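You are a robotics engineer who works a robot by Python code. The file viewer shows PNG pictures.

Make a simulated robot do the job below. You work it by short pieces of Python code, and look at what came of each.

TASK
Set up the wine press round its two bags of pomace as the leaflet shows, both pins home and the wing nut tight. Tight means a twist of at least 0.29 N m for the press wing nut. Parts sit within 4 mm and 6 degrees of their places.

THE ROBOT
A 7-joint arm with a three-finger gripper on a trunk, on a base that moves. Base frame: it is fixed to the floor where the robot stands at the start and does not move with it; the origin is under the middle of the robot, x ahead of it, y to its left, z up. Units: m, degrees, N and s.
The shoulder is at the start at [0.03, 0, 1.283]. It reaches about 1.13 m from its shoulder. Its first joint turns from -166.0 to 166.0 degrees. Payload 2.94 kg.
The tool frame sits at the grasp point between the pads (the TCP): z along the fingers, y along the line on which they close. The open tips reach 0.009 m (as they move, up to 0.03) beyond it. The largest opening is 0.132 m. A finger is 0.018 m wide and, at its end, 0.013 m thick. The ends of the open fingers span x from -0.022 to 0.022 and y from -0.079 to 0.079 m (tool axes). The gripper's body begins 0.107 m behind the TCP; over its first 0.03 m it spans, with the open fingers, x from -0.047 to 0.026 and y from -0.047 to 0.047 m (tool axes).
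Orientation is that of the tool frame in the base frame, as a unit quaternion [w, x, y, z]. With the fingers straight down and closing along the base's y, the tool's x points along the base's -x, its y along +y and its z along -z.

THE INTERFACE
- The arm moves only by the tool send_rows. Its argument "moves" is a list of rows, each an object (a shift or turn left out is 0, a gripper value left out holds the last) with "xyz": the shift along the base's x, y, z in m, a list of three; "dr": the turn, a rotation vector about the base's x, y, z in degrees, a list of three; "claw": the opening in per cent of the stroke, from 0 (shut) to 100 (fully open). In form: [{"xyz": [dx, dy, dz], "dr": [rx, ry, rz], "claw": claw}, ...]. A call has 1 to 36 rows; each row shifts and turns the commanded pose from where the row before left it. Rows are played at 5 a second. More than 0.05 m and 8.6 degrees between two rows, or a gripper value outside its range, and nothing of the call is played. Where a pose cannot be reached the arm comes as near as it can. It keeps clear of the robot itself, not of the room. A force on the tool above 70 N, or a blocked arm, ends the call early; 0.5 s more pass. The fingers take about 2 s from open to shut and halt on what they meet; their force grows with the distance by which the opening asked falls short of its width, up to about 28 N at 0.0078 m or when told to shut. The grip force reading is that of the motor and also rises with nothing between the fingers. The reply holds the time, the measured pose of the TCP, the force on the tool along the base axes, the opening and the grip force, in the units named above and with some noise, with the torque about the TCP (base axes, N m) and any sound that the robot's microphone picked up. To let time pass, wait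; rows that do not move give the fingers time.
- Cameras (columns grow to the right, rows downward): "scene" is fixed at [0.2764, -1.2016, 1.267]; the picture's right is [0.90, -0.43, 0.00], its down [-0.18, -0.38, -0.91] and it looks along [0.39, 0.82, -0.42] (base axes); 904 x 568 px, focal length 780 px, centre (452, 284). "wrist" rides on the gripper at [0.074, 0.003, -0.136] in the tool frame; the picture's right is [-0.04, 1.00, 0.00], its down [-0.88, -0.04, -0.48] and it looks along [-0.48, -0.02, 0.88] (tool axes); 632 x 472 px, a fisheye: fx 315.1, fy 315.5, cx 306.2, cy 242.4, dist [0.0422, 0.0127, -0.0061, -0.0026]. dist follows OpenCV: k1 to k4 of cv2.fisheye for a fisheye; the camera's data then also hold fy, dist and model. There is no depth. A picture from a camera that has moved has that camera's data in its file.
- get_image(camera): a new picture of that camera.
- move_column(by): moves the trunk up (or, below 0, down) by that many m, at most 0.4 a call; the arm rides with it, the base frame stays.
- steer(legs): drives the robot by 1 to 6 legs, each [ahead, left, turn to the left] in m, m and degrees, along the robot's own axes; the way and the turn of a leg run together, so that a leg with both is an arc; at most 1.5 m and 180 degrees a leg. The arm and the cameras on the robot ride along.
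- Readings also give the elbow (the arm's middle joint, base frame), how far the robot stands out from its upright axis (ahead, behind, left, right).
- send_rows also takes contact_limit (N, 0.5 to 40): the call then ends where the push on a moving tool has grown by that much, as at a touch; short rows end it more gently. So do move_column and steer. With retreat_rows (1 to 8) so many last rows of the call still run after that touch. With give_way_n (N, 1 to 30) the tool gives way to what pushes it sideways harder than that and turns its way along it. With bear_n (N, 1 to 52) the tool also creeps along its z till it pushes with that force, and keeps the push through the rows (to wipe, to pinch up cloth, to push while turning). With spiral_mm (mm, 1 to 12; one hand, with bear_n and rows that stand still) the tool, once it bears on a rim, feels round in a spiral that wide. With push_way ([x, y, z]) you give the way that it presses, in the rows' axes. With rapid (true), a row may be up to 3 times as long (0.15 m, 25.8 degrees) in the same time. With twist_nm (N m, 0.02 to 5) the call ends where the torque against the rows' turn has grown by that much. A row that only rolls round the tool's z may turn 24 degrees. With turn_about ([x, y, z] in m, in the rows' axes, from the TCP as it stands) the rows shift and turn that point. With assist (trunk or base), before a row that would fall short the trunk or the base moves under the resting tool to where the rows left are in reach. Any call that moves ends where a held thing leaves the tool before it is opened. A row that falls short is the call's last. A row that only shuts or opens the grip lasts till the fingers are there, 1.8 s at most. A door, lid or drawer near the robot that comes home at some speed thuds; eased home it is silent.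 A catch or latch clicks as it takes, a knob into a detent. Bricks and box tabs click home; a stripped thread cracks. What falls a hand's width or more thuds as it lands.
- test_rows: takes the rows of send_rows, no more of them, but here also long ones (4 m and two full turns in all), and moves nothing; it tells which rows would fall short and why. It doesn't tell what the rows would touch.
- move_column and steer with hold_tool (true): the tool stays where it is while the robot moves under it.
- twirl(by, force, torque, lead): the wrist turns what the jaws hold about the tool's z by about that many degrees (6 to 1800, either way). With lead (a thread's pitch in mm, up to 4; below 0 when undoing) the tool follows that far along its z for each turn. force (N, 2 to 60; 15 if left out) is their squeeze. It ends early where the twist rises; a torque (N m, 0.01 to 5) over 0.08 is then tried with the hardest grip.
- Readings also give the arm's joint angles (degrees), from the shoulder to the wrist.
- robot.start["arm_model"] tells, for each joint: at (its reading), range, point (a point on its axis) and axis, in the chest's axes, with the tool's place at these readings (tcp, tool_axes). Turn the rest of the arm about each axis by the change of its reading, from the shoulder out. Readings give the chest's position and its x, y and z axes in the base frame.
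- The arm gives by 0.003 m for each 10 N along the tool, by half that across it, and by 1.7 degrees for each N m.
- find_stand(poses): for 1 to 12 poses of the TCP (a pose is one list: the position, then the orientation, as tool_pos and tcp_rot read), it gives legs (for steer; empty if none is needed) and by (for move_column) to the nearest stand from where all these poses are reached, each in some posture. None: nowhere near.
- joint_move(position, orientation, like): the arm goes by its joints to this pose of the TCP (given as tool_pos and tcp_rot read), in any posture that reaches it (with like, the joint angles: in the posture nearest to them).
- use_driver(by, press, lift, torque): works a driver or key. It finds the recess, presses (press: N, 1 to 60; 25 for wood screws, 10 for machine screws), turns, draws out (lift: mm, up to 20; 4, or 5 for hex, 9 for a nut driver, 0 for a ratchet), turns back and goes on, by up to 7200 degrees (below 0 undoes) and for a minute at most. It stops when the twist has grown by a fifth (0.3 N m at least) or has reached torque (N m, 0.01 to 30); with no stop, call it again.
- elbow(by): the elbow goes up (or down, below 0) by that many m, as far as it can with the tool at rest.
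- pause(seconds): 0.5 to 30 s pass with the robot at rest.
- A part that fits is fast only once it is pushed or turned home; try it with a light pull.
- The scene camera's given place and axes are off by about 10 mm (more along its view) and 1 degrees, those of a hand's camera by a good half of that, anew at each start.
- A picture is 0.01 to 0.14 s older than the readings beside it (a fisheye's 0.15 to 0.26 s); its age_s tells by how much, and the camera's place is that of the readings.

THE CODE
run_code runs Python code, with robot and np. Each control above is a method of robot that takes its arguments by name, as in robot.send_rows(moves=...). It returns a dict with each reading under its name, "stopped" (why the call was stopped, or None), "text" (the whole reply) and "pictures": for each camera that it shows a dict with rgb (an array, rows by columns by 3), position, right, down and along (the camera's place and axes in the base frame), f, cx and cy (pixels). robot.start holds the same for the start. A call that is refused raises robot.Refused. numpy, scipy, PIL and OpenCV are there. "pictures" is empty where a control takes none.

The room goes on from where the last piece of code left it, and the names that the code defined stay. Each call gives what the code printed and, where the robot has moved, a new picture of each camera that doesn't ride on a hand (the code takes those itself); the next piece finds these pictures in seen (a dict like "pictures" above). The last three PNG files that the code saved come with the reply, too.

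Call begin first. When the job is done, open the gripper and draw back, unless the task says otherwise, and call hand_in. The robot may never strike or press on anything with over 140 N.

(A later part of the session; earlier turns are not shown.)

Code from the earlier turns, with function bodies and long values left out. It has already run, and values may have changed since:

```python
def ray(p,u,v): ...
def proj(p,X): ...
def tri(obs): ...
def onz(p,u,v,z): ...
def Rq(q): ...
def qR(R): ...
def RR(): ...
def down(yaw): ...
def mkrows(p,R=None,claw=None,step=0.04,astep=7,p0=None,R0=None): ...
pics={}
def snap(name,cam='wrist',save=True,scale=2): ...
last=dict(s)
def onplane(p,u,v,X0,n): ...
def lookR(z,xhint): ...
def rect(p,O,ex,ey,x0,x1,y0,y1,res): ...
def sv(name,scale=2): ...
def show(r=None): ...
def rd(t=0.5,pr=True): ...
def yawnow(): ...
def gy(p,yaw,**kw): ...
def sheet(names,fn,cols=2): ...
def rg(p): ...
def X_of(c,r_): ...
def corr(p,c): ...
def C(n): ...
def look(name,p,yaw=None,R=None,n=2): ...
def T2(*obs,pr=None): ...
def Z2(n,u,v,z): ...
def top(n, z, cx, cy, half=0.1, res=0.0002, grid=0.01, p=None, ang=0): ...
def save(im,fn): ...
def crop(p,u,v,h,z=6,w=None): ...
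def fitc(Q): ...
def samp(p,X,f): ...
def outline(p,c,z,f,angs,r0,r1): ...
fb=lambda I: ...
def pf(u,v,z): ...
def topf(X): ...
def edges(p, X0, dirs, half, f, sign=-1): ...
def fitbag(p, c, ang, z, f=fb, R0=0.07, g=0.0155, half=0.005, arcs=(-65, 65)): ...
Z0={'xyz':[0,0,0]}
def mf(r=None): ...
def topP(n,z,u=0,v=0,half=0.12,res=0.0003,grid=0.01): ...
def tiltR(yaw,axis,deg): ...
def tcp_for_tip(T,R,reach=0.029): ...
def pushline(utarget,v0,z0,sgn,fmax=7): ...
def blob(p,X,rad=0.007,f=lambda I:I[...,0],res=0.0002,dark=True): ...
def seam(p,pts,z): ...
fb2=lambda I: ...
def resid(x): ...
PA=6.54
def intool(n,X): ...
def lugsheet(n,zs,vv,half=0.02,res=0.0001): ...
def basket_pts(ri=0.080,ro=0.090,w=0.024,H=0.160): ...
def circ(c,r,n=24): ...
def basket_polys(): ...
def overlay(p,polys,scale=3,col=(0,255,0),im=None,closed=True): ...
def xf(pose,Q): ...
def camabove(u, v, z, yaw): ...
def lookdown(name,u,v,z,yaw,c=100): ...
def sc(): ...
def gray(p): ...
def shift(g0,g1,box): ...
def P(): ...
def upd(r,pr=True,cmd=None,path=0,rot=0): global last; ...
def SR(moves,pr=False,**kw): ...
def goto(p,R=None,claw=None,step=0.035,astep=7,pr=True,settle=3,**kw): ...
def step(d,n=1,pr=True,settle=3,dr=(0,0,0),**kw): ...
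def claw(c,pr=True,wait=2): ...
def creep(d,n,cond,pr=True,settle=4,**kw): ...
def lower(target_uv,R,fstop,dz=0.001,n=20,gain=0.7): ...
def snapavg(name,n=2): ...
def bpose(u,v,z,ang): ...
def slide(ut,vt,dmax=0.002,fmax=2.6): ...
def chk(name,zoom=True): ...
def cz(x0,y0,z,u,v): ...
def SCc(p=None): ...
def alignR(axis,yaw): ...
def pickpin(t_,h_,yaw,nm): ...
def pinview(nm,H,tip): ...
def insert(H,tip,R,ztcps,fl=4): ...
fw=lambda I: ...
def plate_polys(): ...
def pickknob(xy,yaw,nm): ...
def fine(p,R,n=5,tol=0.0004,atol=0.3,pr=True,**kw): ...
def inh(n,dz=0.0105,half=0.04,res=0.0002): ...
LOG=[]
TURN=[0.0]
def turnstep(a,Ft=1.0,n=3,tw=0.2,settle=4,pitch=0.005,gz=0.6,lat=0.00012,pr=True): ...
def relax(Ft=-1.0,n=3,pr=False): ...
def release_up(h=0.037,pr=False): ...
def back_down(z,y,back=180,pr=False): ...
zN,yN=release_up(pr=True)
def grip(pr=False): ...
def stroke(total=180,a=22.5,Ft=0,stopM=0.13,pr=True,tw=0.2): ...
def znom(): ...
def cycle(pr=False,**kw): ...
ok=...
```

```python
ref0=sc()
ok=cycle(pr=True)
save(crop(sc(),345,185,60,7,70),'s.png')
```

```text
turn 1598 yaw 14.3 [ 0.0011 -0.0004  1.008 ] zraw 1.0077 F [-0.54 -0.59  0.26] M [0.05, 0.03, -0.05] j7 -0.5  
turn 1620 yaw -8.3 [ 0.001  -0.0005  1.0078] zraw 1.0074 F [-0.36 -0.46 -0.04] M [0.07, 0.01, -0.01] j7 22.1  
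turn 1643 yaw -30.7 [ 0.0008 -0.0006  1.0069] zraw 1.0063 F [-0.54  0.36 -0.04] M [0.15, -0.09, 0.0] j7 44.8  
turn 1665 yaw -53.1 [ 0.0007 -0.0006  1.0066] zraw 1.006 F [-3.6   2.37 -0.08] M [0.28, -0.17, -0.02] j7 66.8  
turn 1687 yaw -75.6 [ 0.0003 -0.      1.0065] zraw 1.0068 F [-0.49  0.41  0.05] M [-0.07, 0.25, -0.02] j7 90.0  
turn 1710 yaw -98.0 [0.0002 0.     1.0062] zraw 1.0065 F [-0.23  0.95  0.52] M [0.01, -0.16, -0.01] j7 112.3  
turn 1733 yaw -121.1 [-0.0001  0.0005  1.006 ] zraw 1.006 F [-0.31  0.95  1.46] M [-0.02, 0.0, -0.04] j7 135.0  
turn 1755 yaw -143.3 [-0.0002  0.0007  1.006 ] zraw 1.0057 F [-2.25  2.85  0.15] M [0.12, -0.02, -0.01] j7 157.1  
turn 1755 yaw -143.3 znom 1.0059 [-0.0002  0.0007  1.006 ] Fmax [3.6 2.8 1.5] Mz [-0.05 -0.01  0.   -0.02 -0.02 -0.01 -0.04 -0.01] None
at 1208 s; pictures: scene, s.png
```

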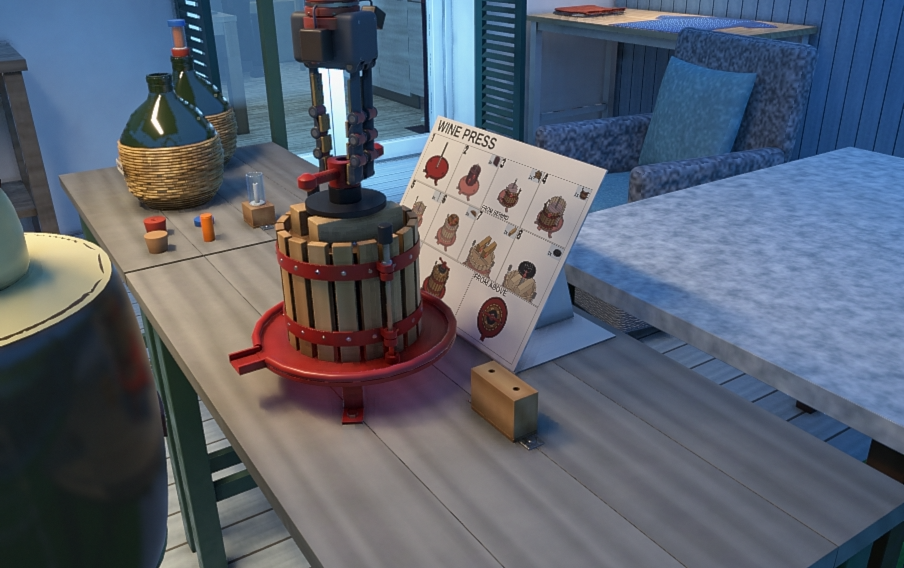

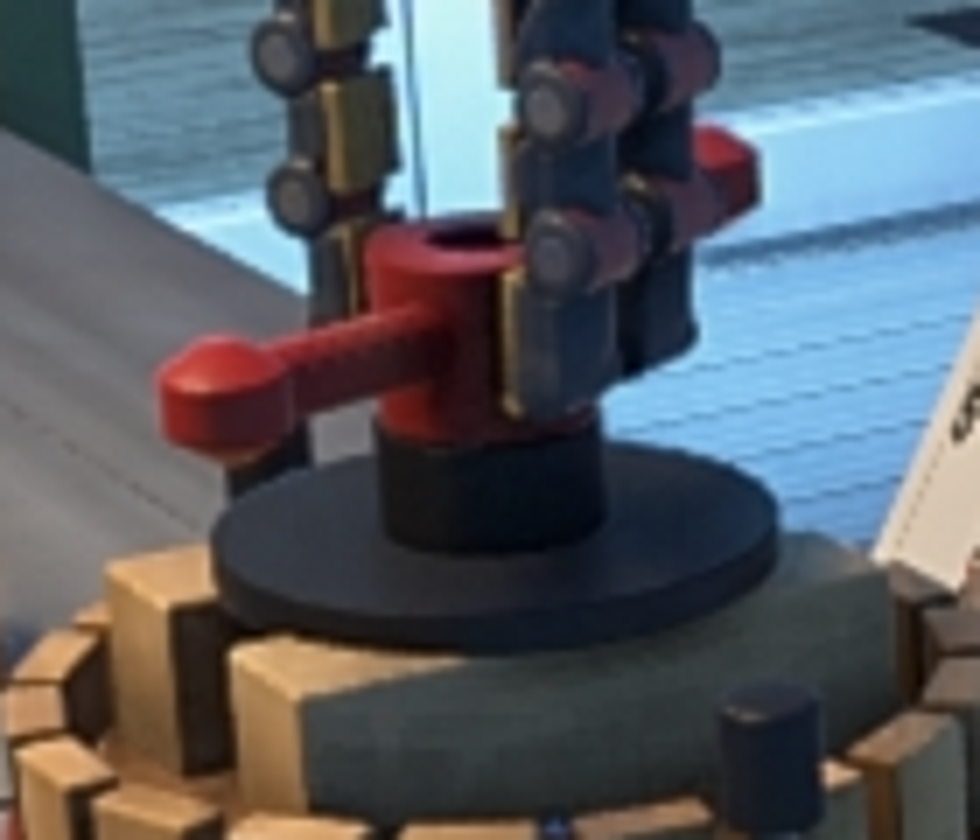

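```python
z,y=release_up()
snapavg('pre',2)
ok=back_down(znom(),y)
grip()
snapavg('g0',2)
for i in range(18):
    r=turnstep(10,Ft=0,n=3,tw=0.2)
    if r['stopped'] or abs(r['moment'][2])>0.12 or np.linalg.norm(mf())>12: break
save(crop(sc(),345,185,60,7,70),'s.png')
snapavg('g1',2);sv('g1')
```

```text
turn 1765 yaw 27.2 [ 0.0005 -0.0006  1.0059] zraw 1.0061 F [ 1.98 -2.35  1.52] M [0.04, 0.03, -0.02] j7 -13.4  
turn 1775 yaw 17.4 [ 0.0007 -0.0009  1.006 ] zraw 1.006 F [ 0.03 -1.1   2.14] M [0.07, 0.0, 0.0] j7 -3.7  
turn 1785 yaw 7.1 [ 0.0007 -0.001   1.0063] zraw 1.0058 F [ 0.16 -3.59 -0.17] M [0.04, -0.01, -0.03] j7 6.6  
turn 1795 yaw -2.7 [ 0.0008 -0.0013  1.0054] zraw 1.0051 F [-1.26 -4.39  2.43] M [0.1, -0.02, 0.02] j7 16.5  
turn 1805 yaw -12.5 [ 0.0006 -0.0018  1.0057] zraw 1.005 F [-0.53 -1.03  0.11] M [0.02, 0.01, 0.08] j7 26.1  
turn 1815 yaw -22.5 [ 0.0005 -0.0019  1.0056] zraw 1.0049 F [-3.19  1.45 -0.04] M [0.04, 0.03, 0.19] j7 35.7
at 1233 s; pictures: scene, s.png, g1.png
```

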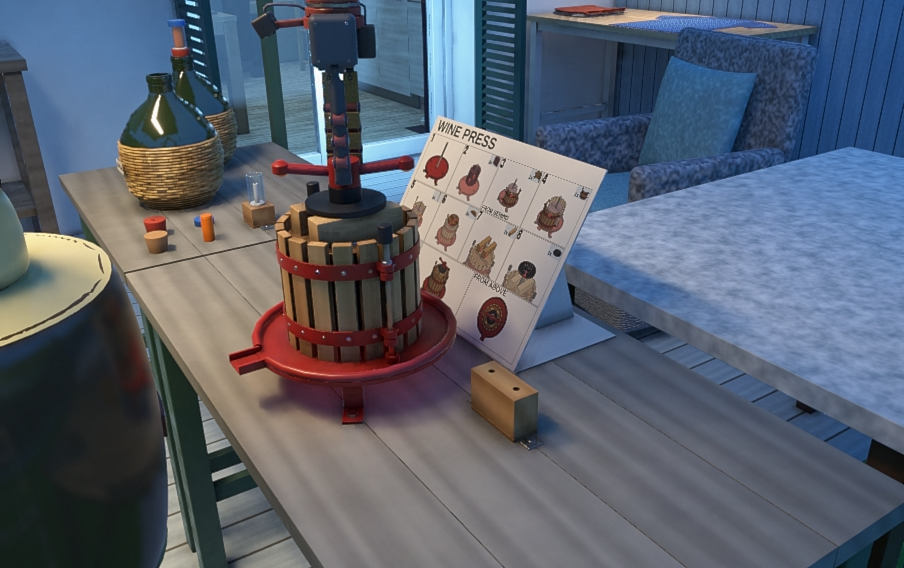

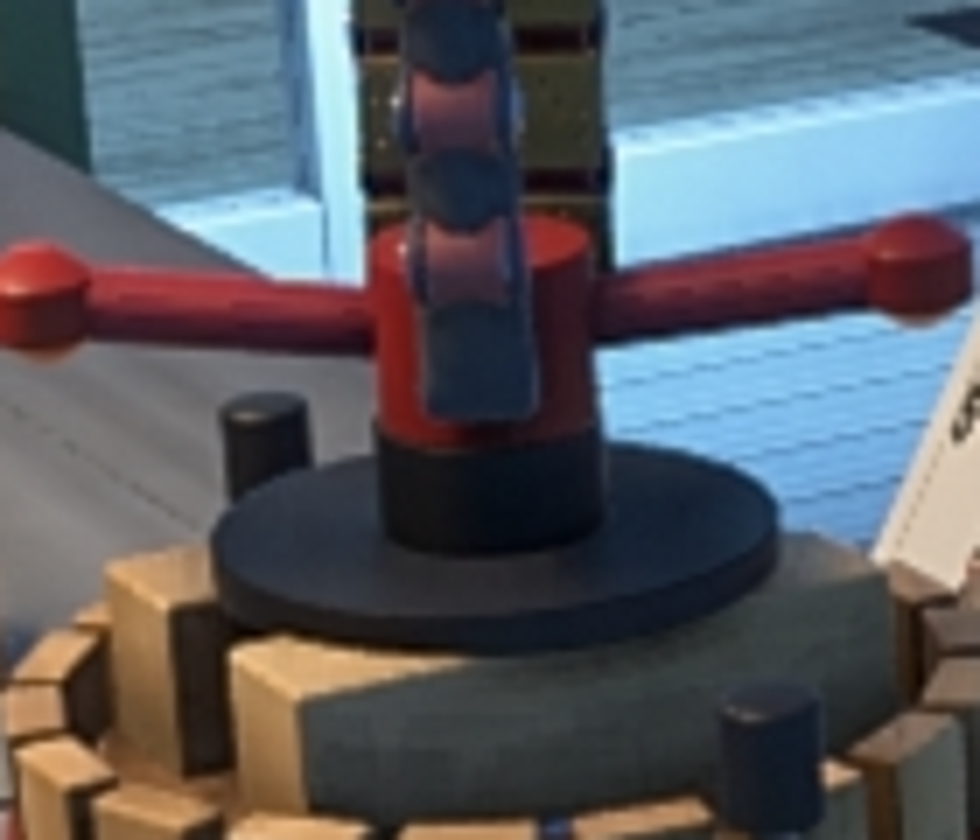

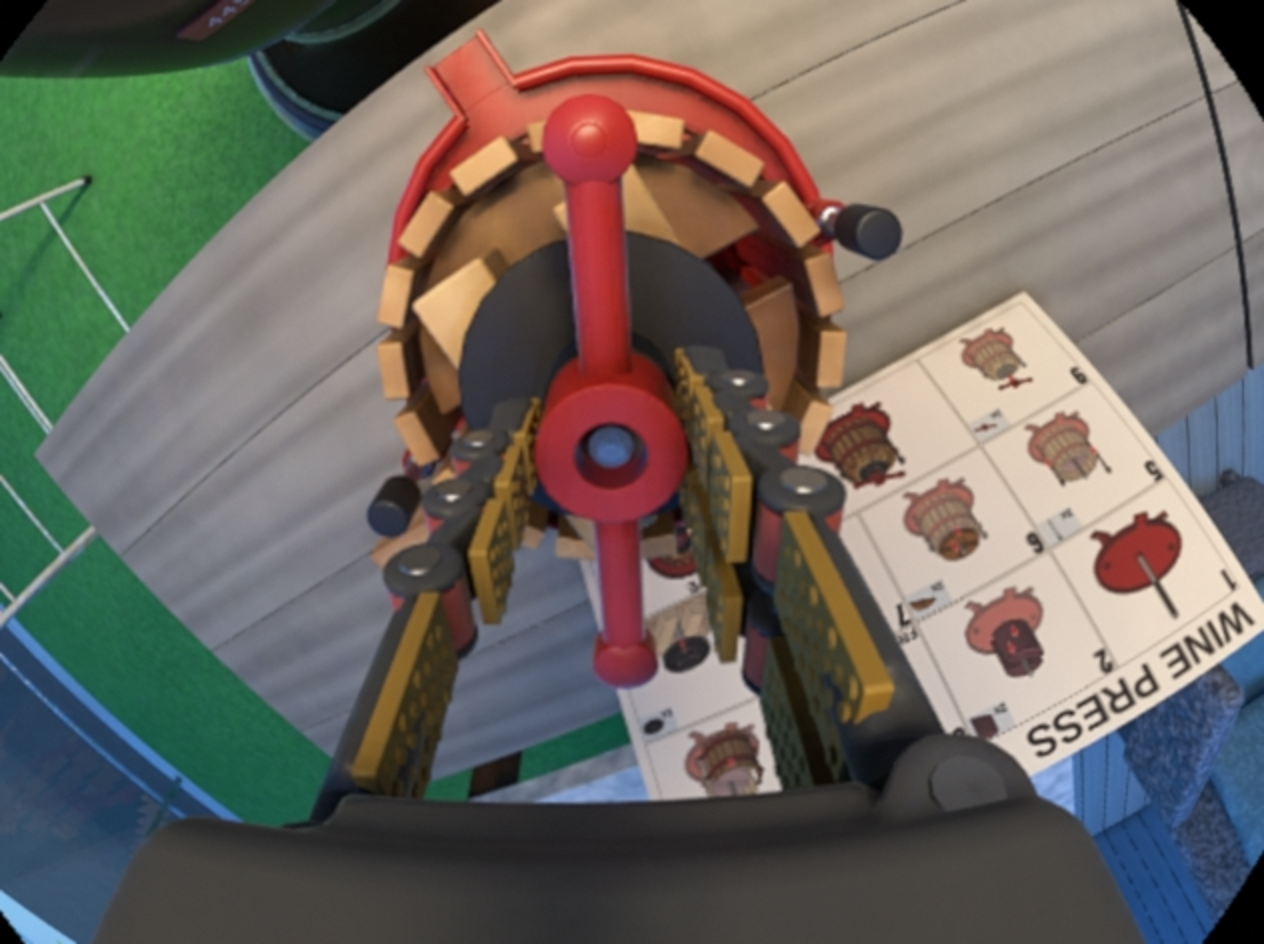

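```python
def mz(n=4):
    v=[]
    for i in range(n):
        r=SR([Z0]);v.append(r['moment'][2])
    return np.round(np.mean(v),3),v
print(mz())
for i in range(12):
    r=turnstep(4,Ft=0,n=2,tw=None,settle=3)
    m,v=mz(3);print('     Mz',m,v)
    if r['stopped'] or m>0.42 or np.linalg.norm(mf())>12: break
save(crop(sc(),345,185,60,7,70),'s.png')
snapavg('g2',2);sv('g2')
```

```text
(np.float64(0.15), [0.17, 0.12, 0.15, 0.16])
turn 1819 yaw -26.5 [ 0.0001 -0.0017  1.0057] zraw 1.0048 F [-1.   -0.06  0.12] M [0.08, 0.0, 0.16] j7 40.3  
     Mz 0.18 [0.18, 0.21, 0.15]
turn 1823 yaw -30.3 [-0.0001 -0.0017  1.0057] zraw 1.0048 F [-0.55 -0.03 -0.01] M [0.02, 0.03, 0.29] j7 44.1  
     Mz 0.247 [0.27, 0.25, 0.22]
turn 1827 yaw -34.4 [-0.0002 -0.0014  1.0052] zraw 1.005 F [-2.9   1.62 -0.01] M [0.04, 0.08, 0.34] j7 47.9  
     Mz 0.257 [0.25, 0.28, 0.24]
turn 1830 yaw -38.1 [-0.0005 -0.001   1.0052] zraw 1.0051 F [-1.74  1.59  1.77] M [0.02, 0.06, 0.3] j7 51.7  
     Mz 0.223 [0.21, 0.23, 0.23]
turn 1834 yaw -42.6 [-0.0006 -0.0004  1.0057] zraw 1.0062 F [0.45 3.51 1.53] M [0.2, -0.09, 0.2] j7 55.6  
     Mz 0.19 [0.21, 0.15, 0.21]
turn 1838 yaw -46.2 [-0.0005  0.0001  1.0059] zraw 1.0062 F [ 2.14  4.09 -0.07] M [0.15, -0.04, 0.36] j7 59.3  
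     Mz 0.203 [0.24, 0.2, 0.17]
turn 1842 yaw -50.3 [-0.0002  0.0006  1.0058] zraw 1.0062 F [ 0.81  1.42 -0.16] M [0.08, 0.0, 0.35] j7 63.5  
     Mz 0.347 [0.39, 0.31, 0.34]
turn 1846 yaw -53.9 [-0.0005  0.0009  1.0053] zraw 1.0063 F [-0.28  0.33  0.01] M [0.04, 0.05, 0.55] j7 67.5  
     Mz 0.437 [0.46, 0.41, 0.44]
at 1251 s; pictures: scene, s.png, g2.png
```

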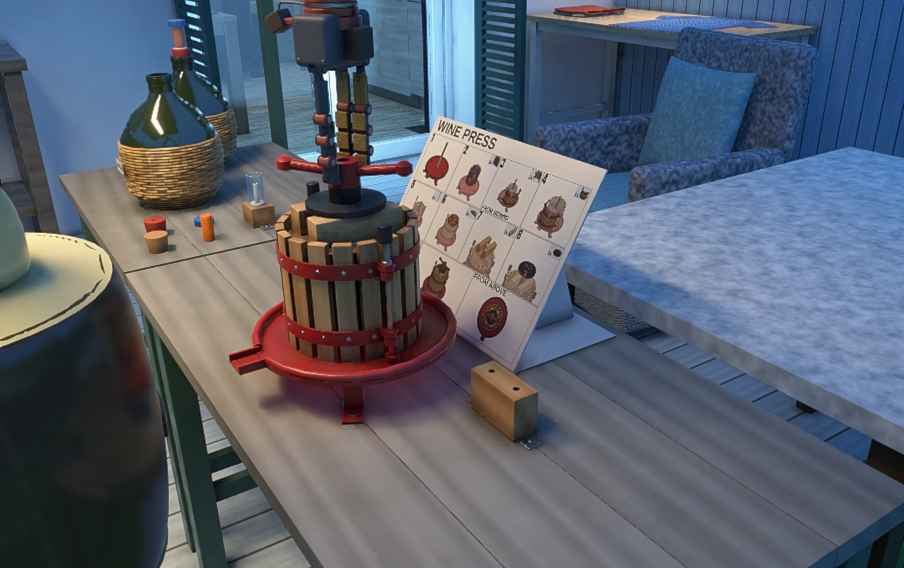

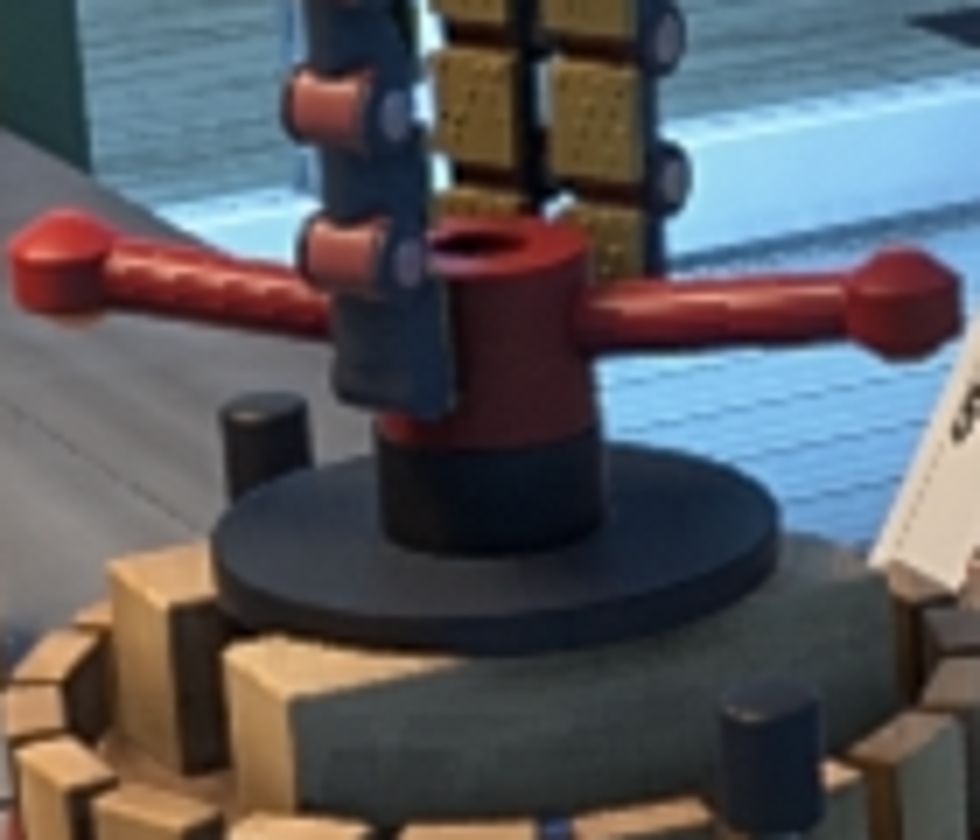

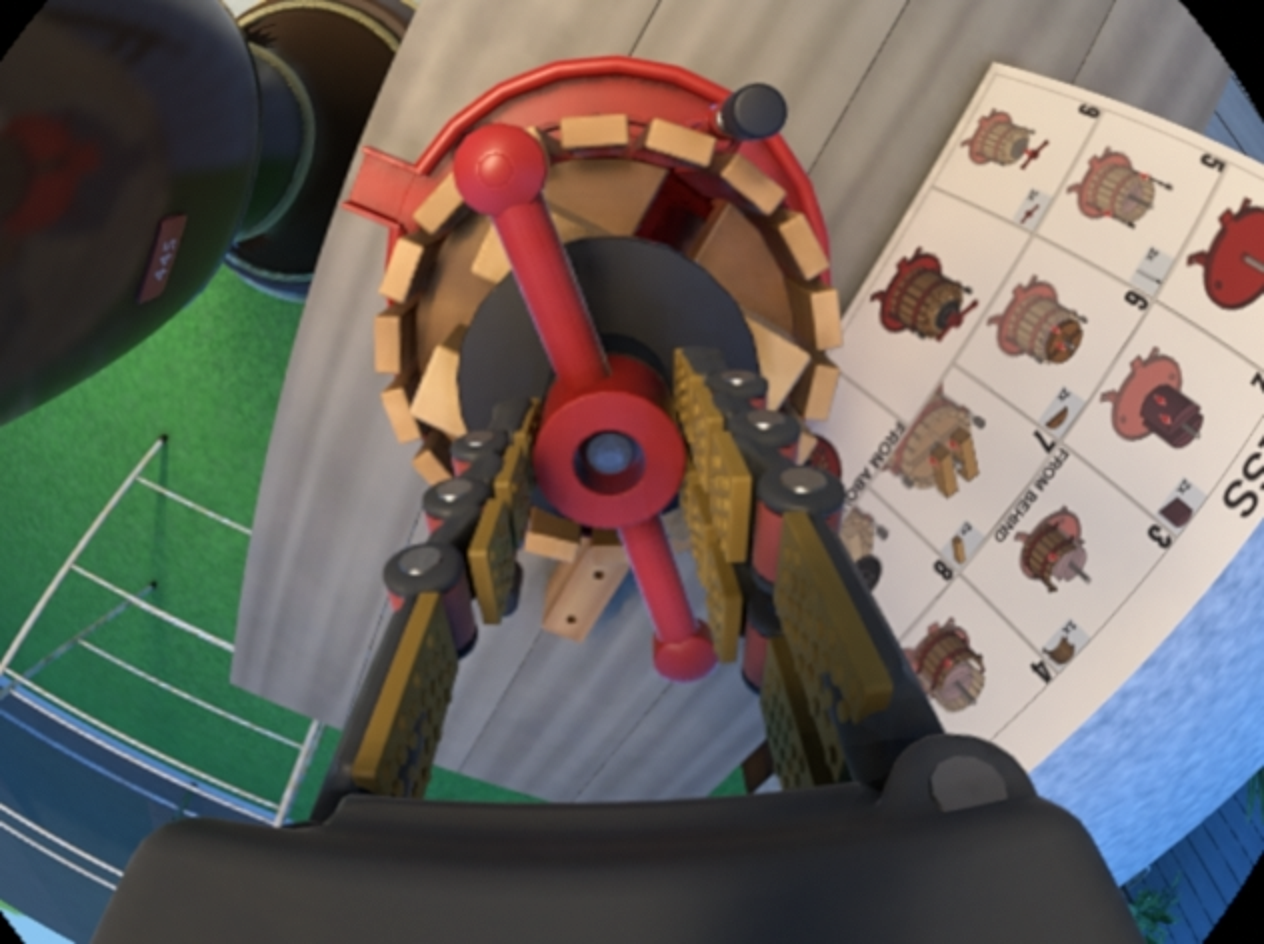

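```python
print(mz(6))
for n in ['g0','g1','g2']:
    R=pics[n]['R'].as_matrix();print(n,np.degrees(np.arctan2(-R[0,1],R[1,1])),pics[n]['tool_pos'])
save(np.hstack([topP(n,0.993,0,0,0.1,0.00035,0.02) for n in ['g0','g1','g2']]),'t.png')
s1=sc()
save(np.vstack([np.array(crop(ref0,348,222,32,10,72)),np.array(crop(s1,348,222,32,10,72))]),'s.png')
```

```text
(np.float64(0.392), [0.47, 0.41, 0.37, 0.43, 0.35, 0.32])
g0 36.978790621232484 [ 0.5784 -0.2766  1.006 ]
g1 -22.484963796190595 [ 0.5785 -0.2779  1.0056]
g2 -54.103637801655395 [ 0.5772 -0.2753  1.0053]
at 1253 s; pictures: scene, t.png, s.png
```

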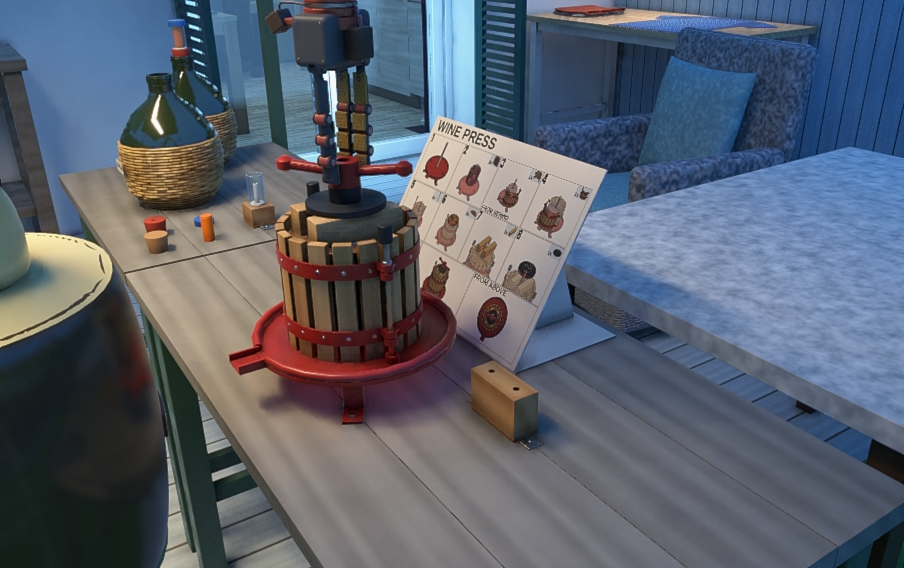

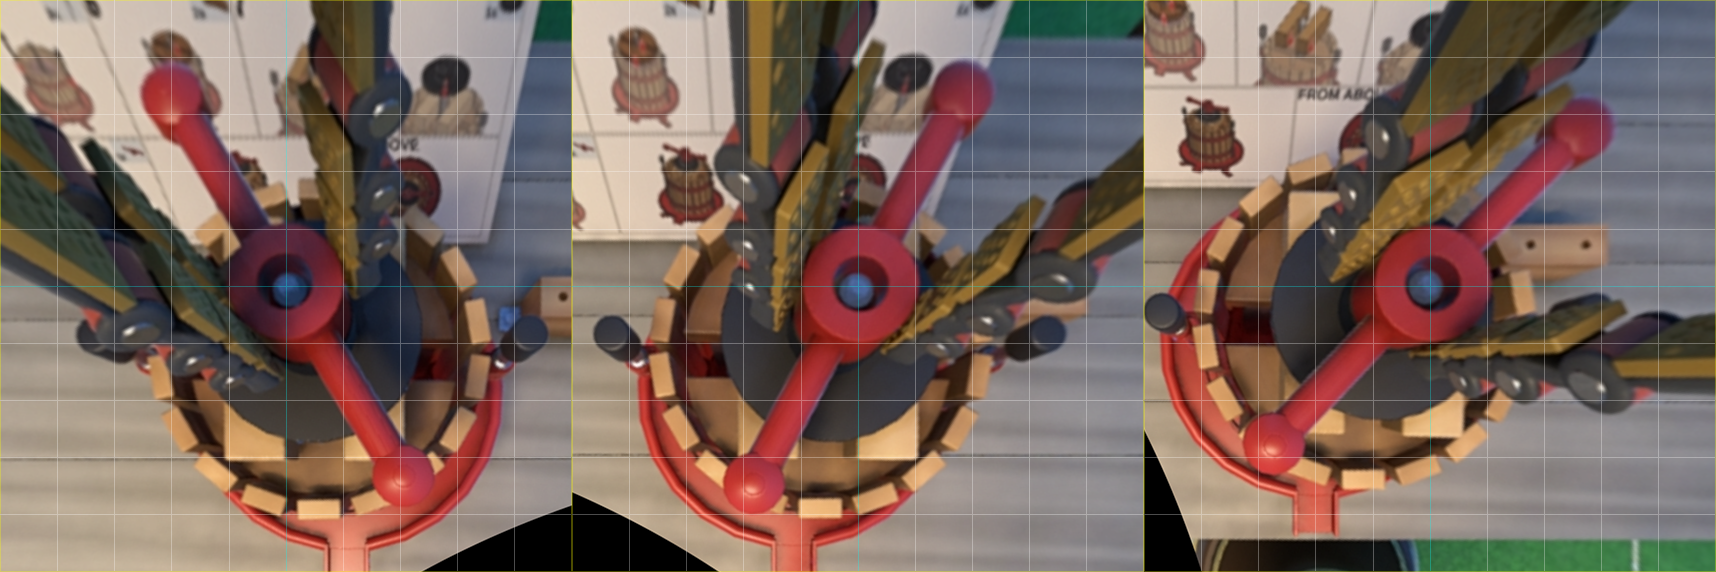

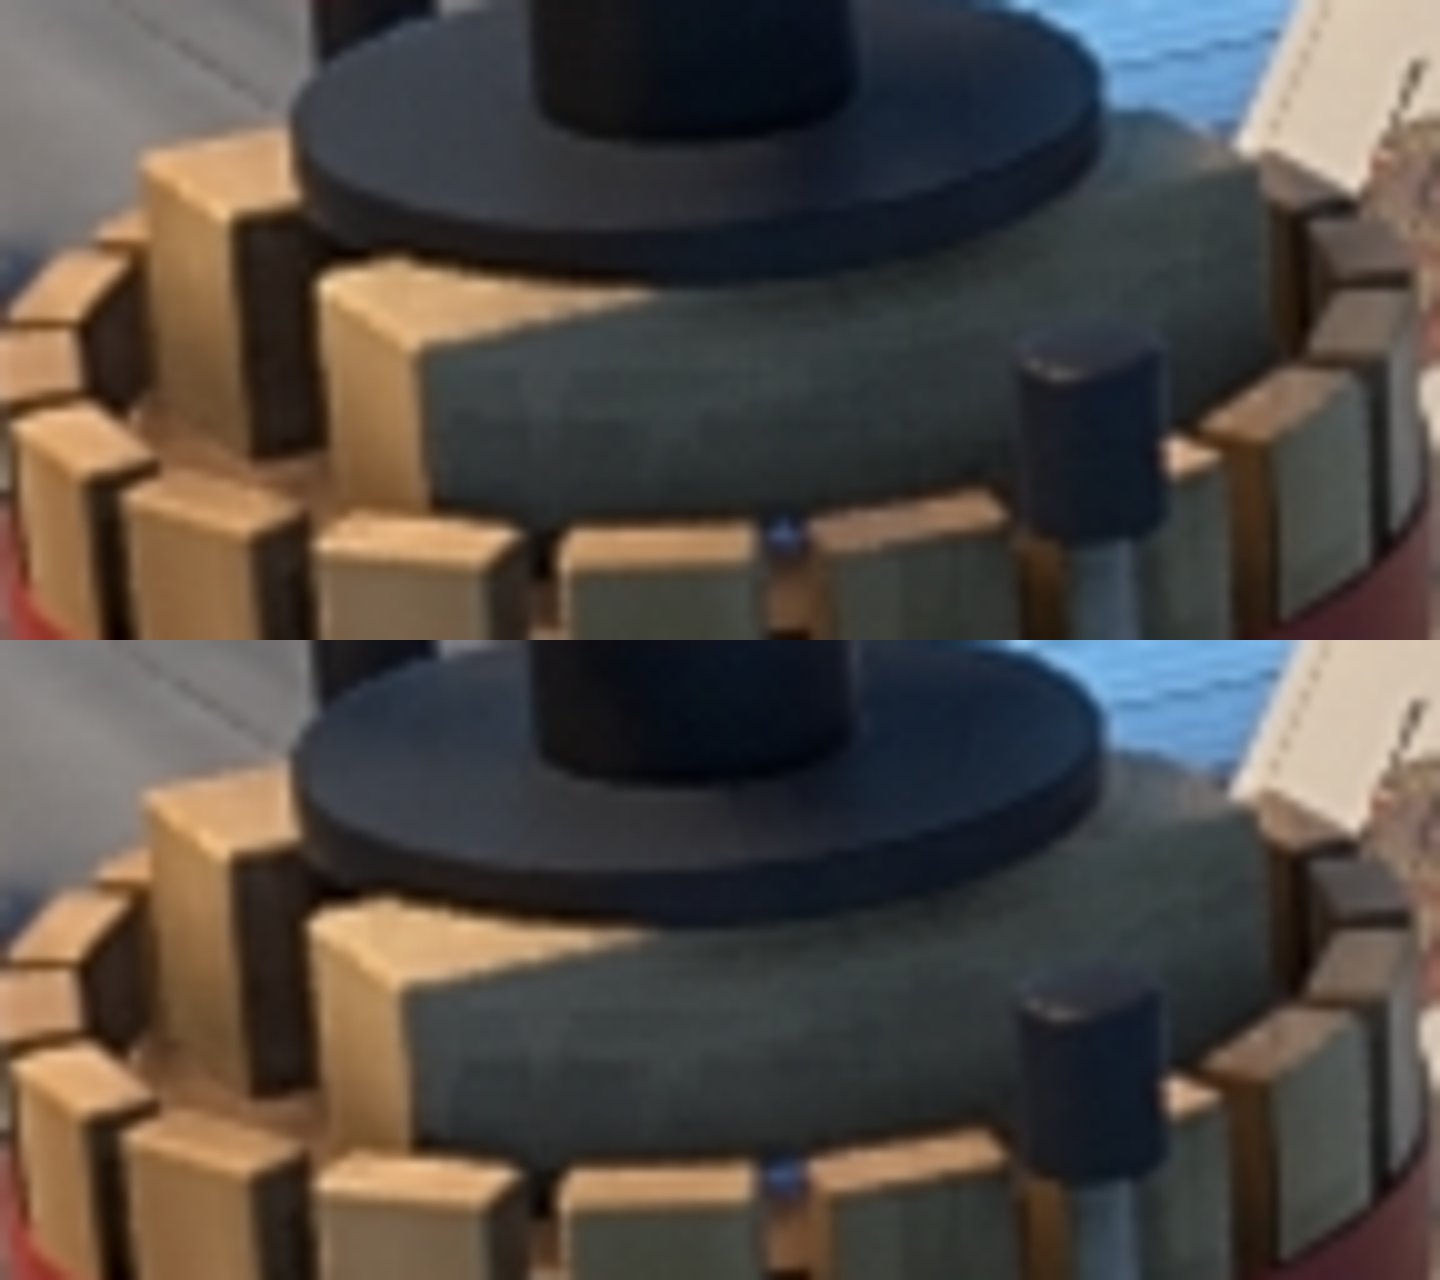

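```python
for i in range(2):
    r=SR([{'dr':[0,0,-1]}]*2+[Z0]*1)
    print('yaw %.1f'%yawnow(),'M',r['moment'],'F',r['ft_force'],r['stopped'],[l for l in r['text'].split('\n') if 'sound' in l or 'heard' in l])
    if r['moment'][2]>0.62: break
r=SR([{'dr':[0,0,1.0]}]+[Z0]*2);show()
snapavg('g3',2)
save(np.hstack([topP(n,0.993,0,0,0.1,0.00025,0.02) for n in ['g2','g3']]),'t.png')
s2=sc()
save(np.vstack([np.array(crop(ref0,348,222,32,10,72)),np.array(crop(s2,348,222,32,10,72))]),'s.png')
```

```text
yaw -55.5 M [0.05, 0.03, 0.58] F [0.9, 2.1, 0.4] None []
yaw -57.5 M [-0.01, 0.0, 0.58] F [0.5, 0.0, 0.3] None []
t 1255.3 pos [0.5774, -0.2746, 1.0062] z [ 0.001 -0.003 -1.   ] yaw -57.7 F [-0.4, 0.2, 0.2] M [-0.03, 0.13, -0.01] w 0.0392 gf 28.1 j7 72.0 stop None
    ['mean force: [-0.51, -0.24, 0.14]']
at 1255 s; pictures: scene, t.png, s.png
```

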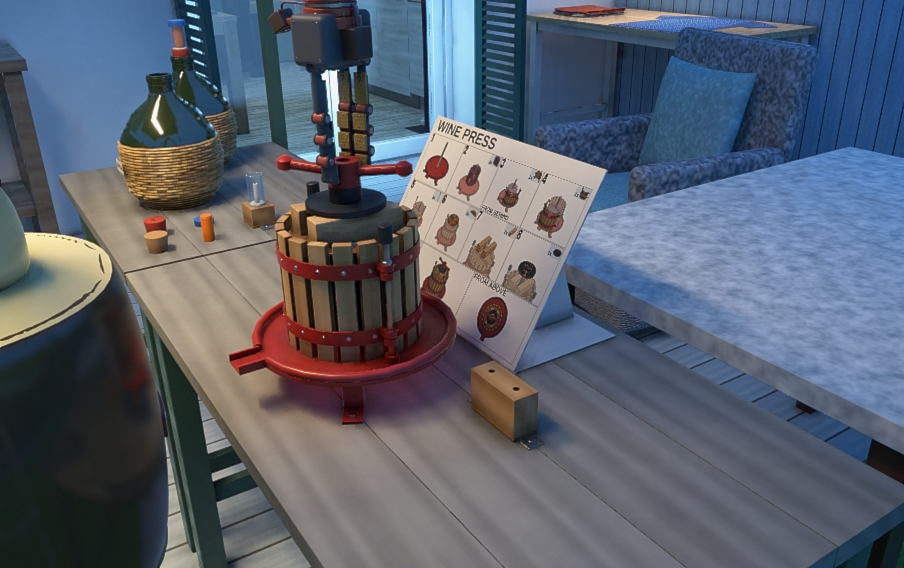

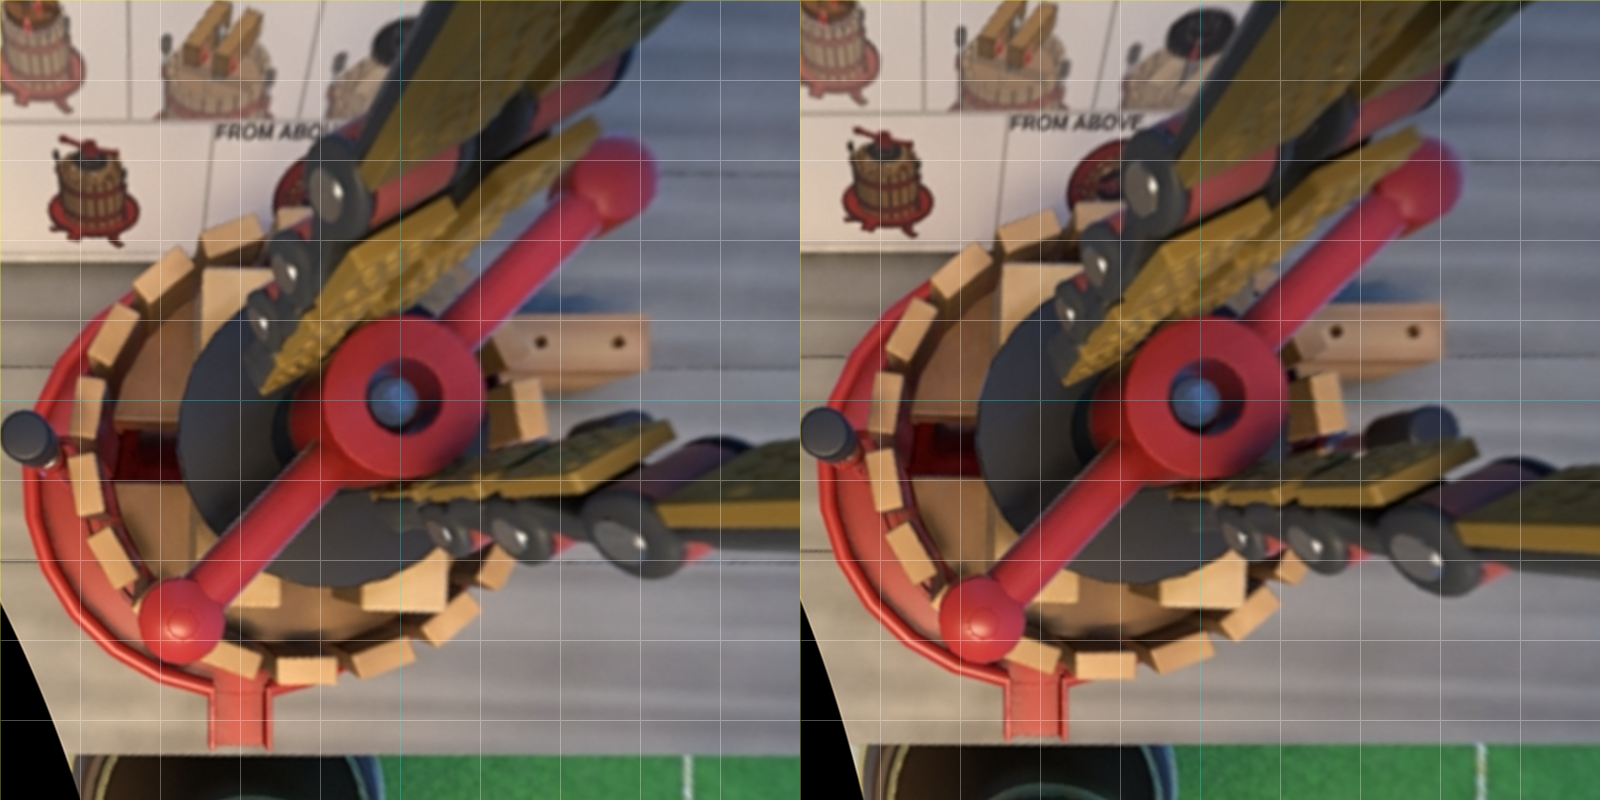

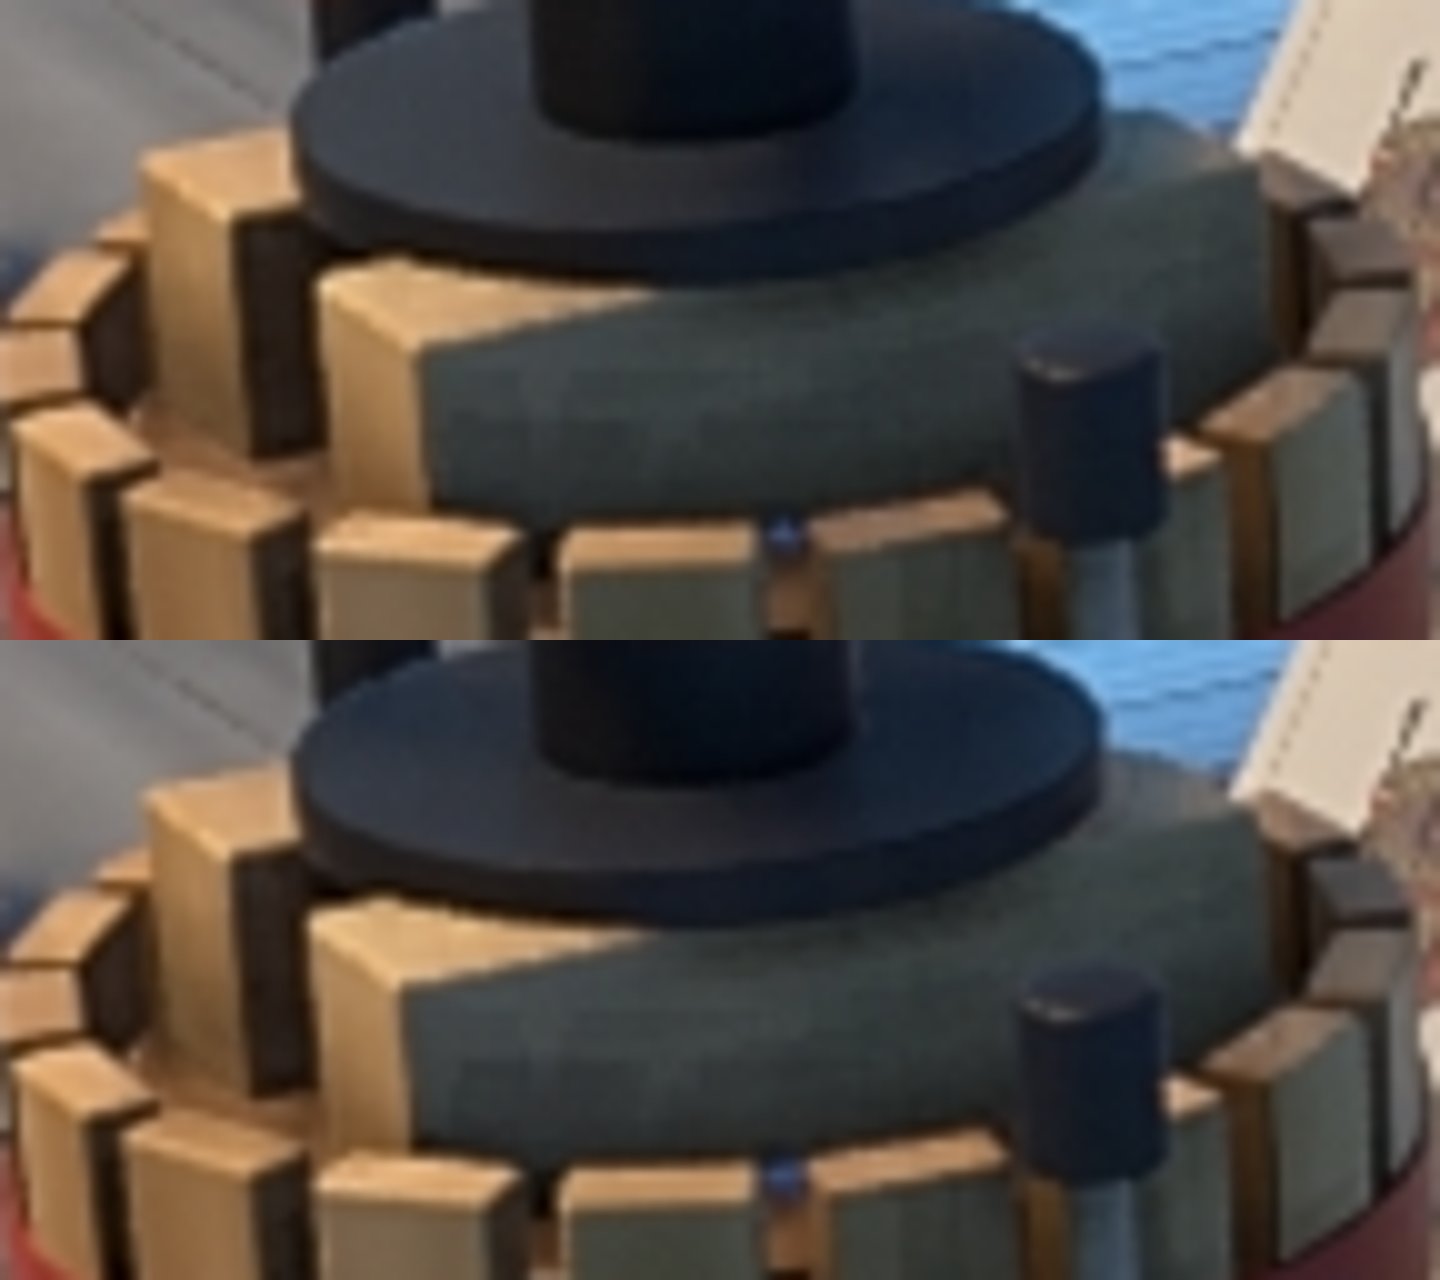

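```python
claw(50,wait=3)
step([0,0,0.07],4,contact_limit=5)
claw(100,pr=False)
lookdown('f1',0,0,1.09,PA,100)
sv('f1')
save(np.hstack([topP('f1',0.941,0,0,0.125,0.0003,0.01),topP('f1',0.909,0,0,0.125,0.0003,0.01)]),'t.png')
```

```text
t 1256.9 pos [0.5773, -0.2746, 1.0057] z [ 0.005  0.004 -1.   ] yaw -57.8 F [0.0, -0.3, -0.5] M [0.01, -0.03, -0.01] w 0.0654 gf 0.1 j7 71.6 stop None
    ['mean force: [-0.25, -0.12, 0.16]']
t 1260.5 pos [0.5774, -0.2745, 1.0766] z [ 0.005  0.004 -1.   ] yaw -57.8 F [1.2, 0.2, 0.1] M [-0.01, 0.01, 0.01] w 0.0654 gf 0.1 j7 71.8 stop None
    ['mean force: [-0.15, -0.23, 0.11]']
   press frame [-0.0003  0.0015  1.0762]
f1 cam [0.0007 0.0003 1.227 ]
at 1268 s; pictures: scene, f1.png, t.png
```

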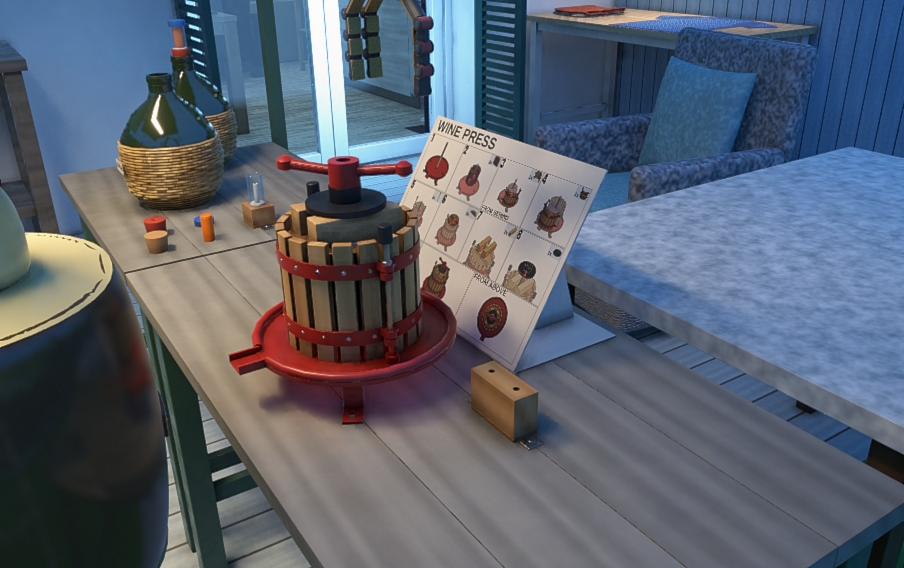

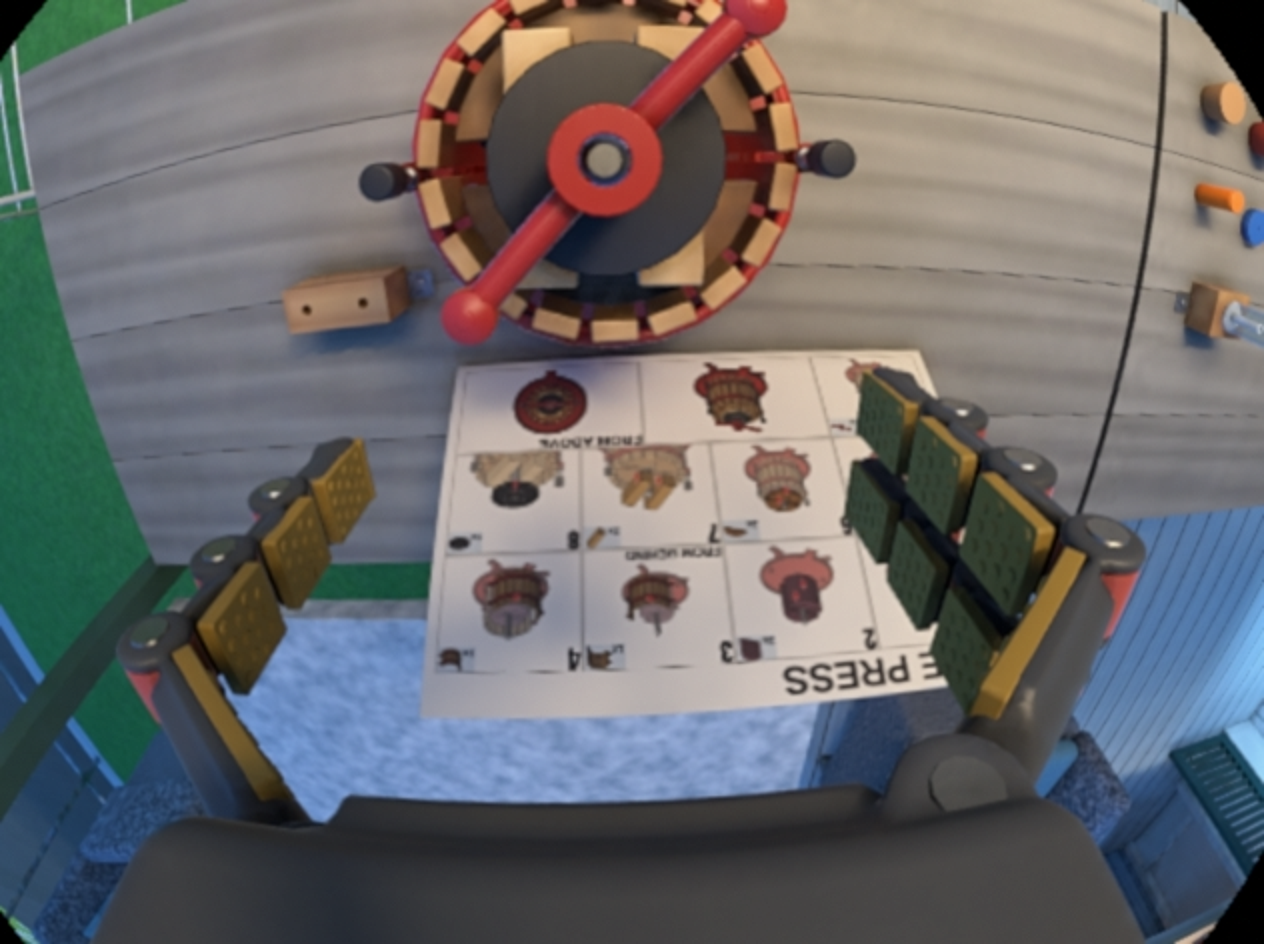

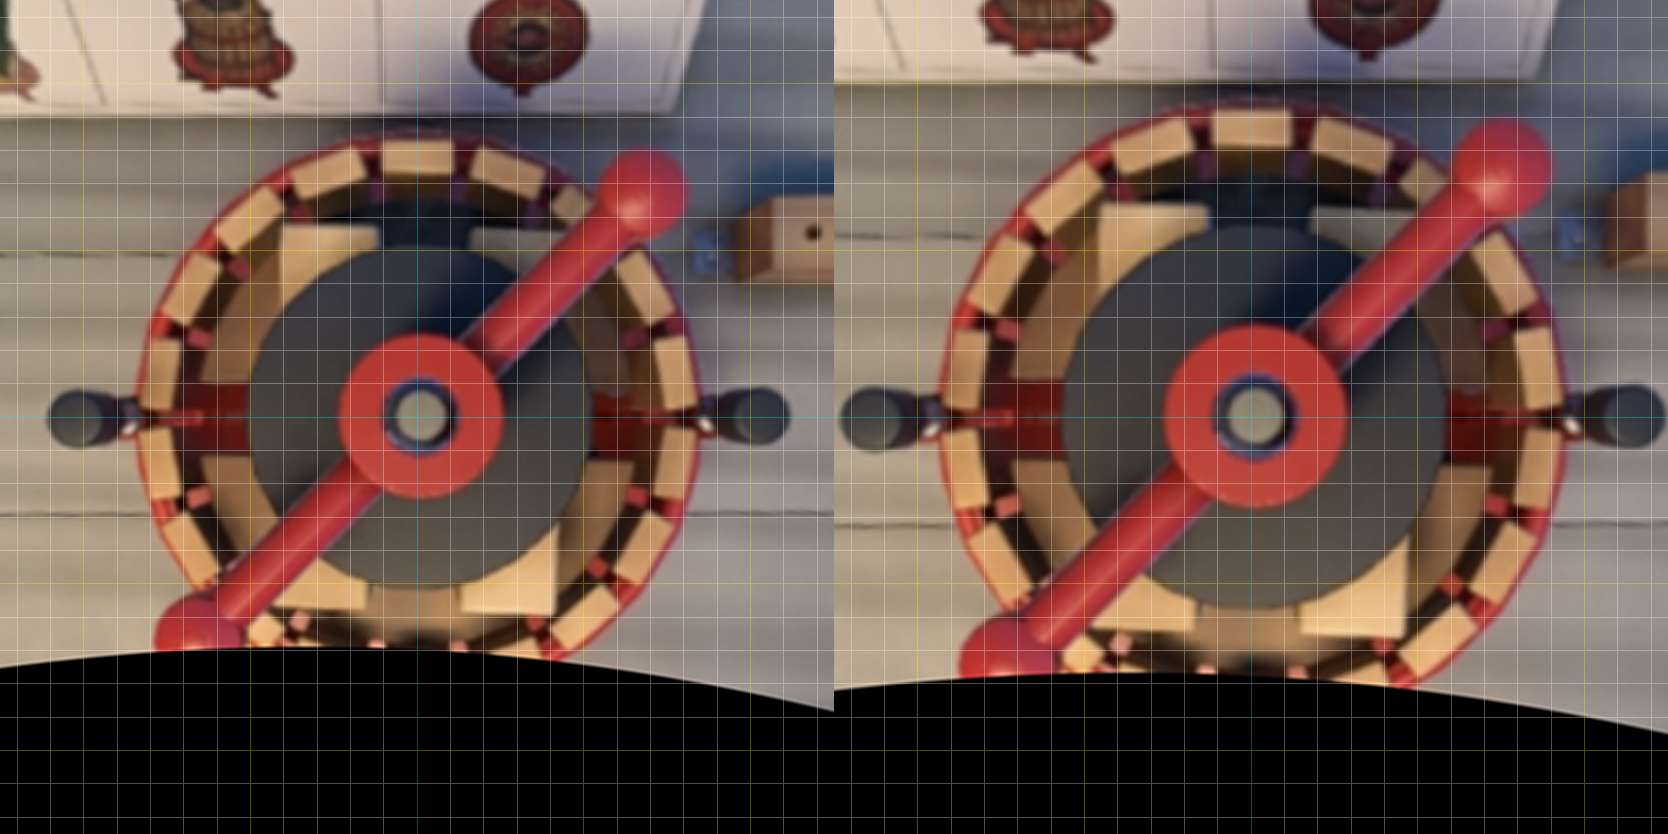

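```python
for k,p in pics.items():
    try:
        c=topf(np.array(p['position']))
        if np.hypot(c[0],c[1])<0.03: print(k,c)
    except Exception as e: pass
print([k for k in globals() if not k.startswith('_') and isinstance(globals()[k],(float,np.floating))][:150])
save(crop(sc(),345,270,135,4,130),'s.png')
```

```text
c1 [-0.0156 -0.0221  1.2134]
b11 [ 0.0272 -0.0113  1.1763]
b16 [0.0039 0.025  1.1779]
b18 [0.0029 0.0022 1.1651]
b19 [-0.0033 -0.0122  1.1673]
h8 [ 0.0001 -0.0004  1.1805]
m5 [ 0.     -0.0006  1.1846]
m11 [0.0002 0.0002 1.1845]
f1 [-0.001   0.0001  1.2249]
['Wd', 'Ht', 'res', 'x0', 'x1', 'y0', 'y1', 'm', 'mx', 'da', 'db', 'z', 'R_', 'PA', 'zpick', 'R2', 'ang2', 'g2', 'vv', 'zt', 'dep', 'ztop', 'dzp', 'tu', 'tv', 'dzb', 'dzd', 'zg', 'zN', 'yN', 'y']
at 1268 s; pictures: s.png
```

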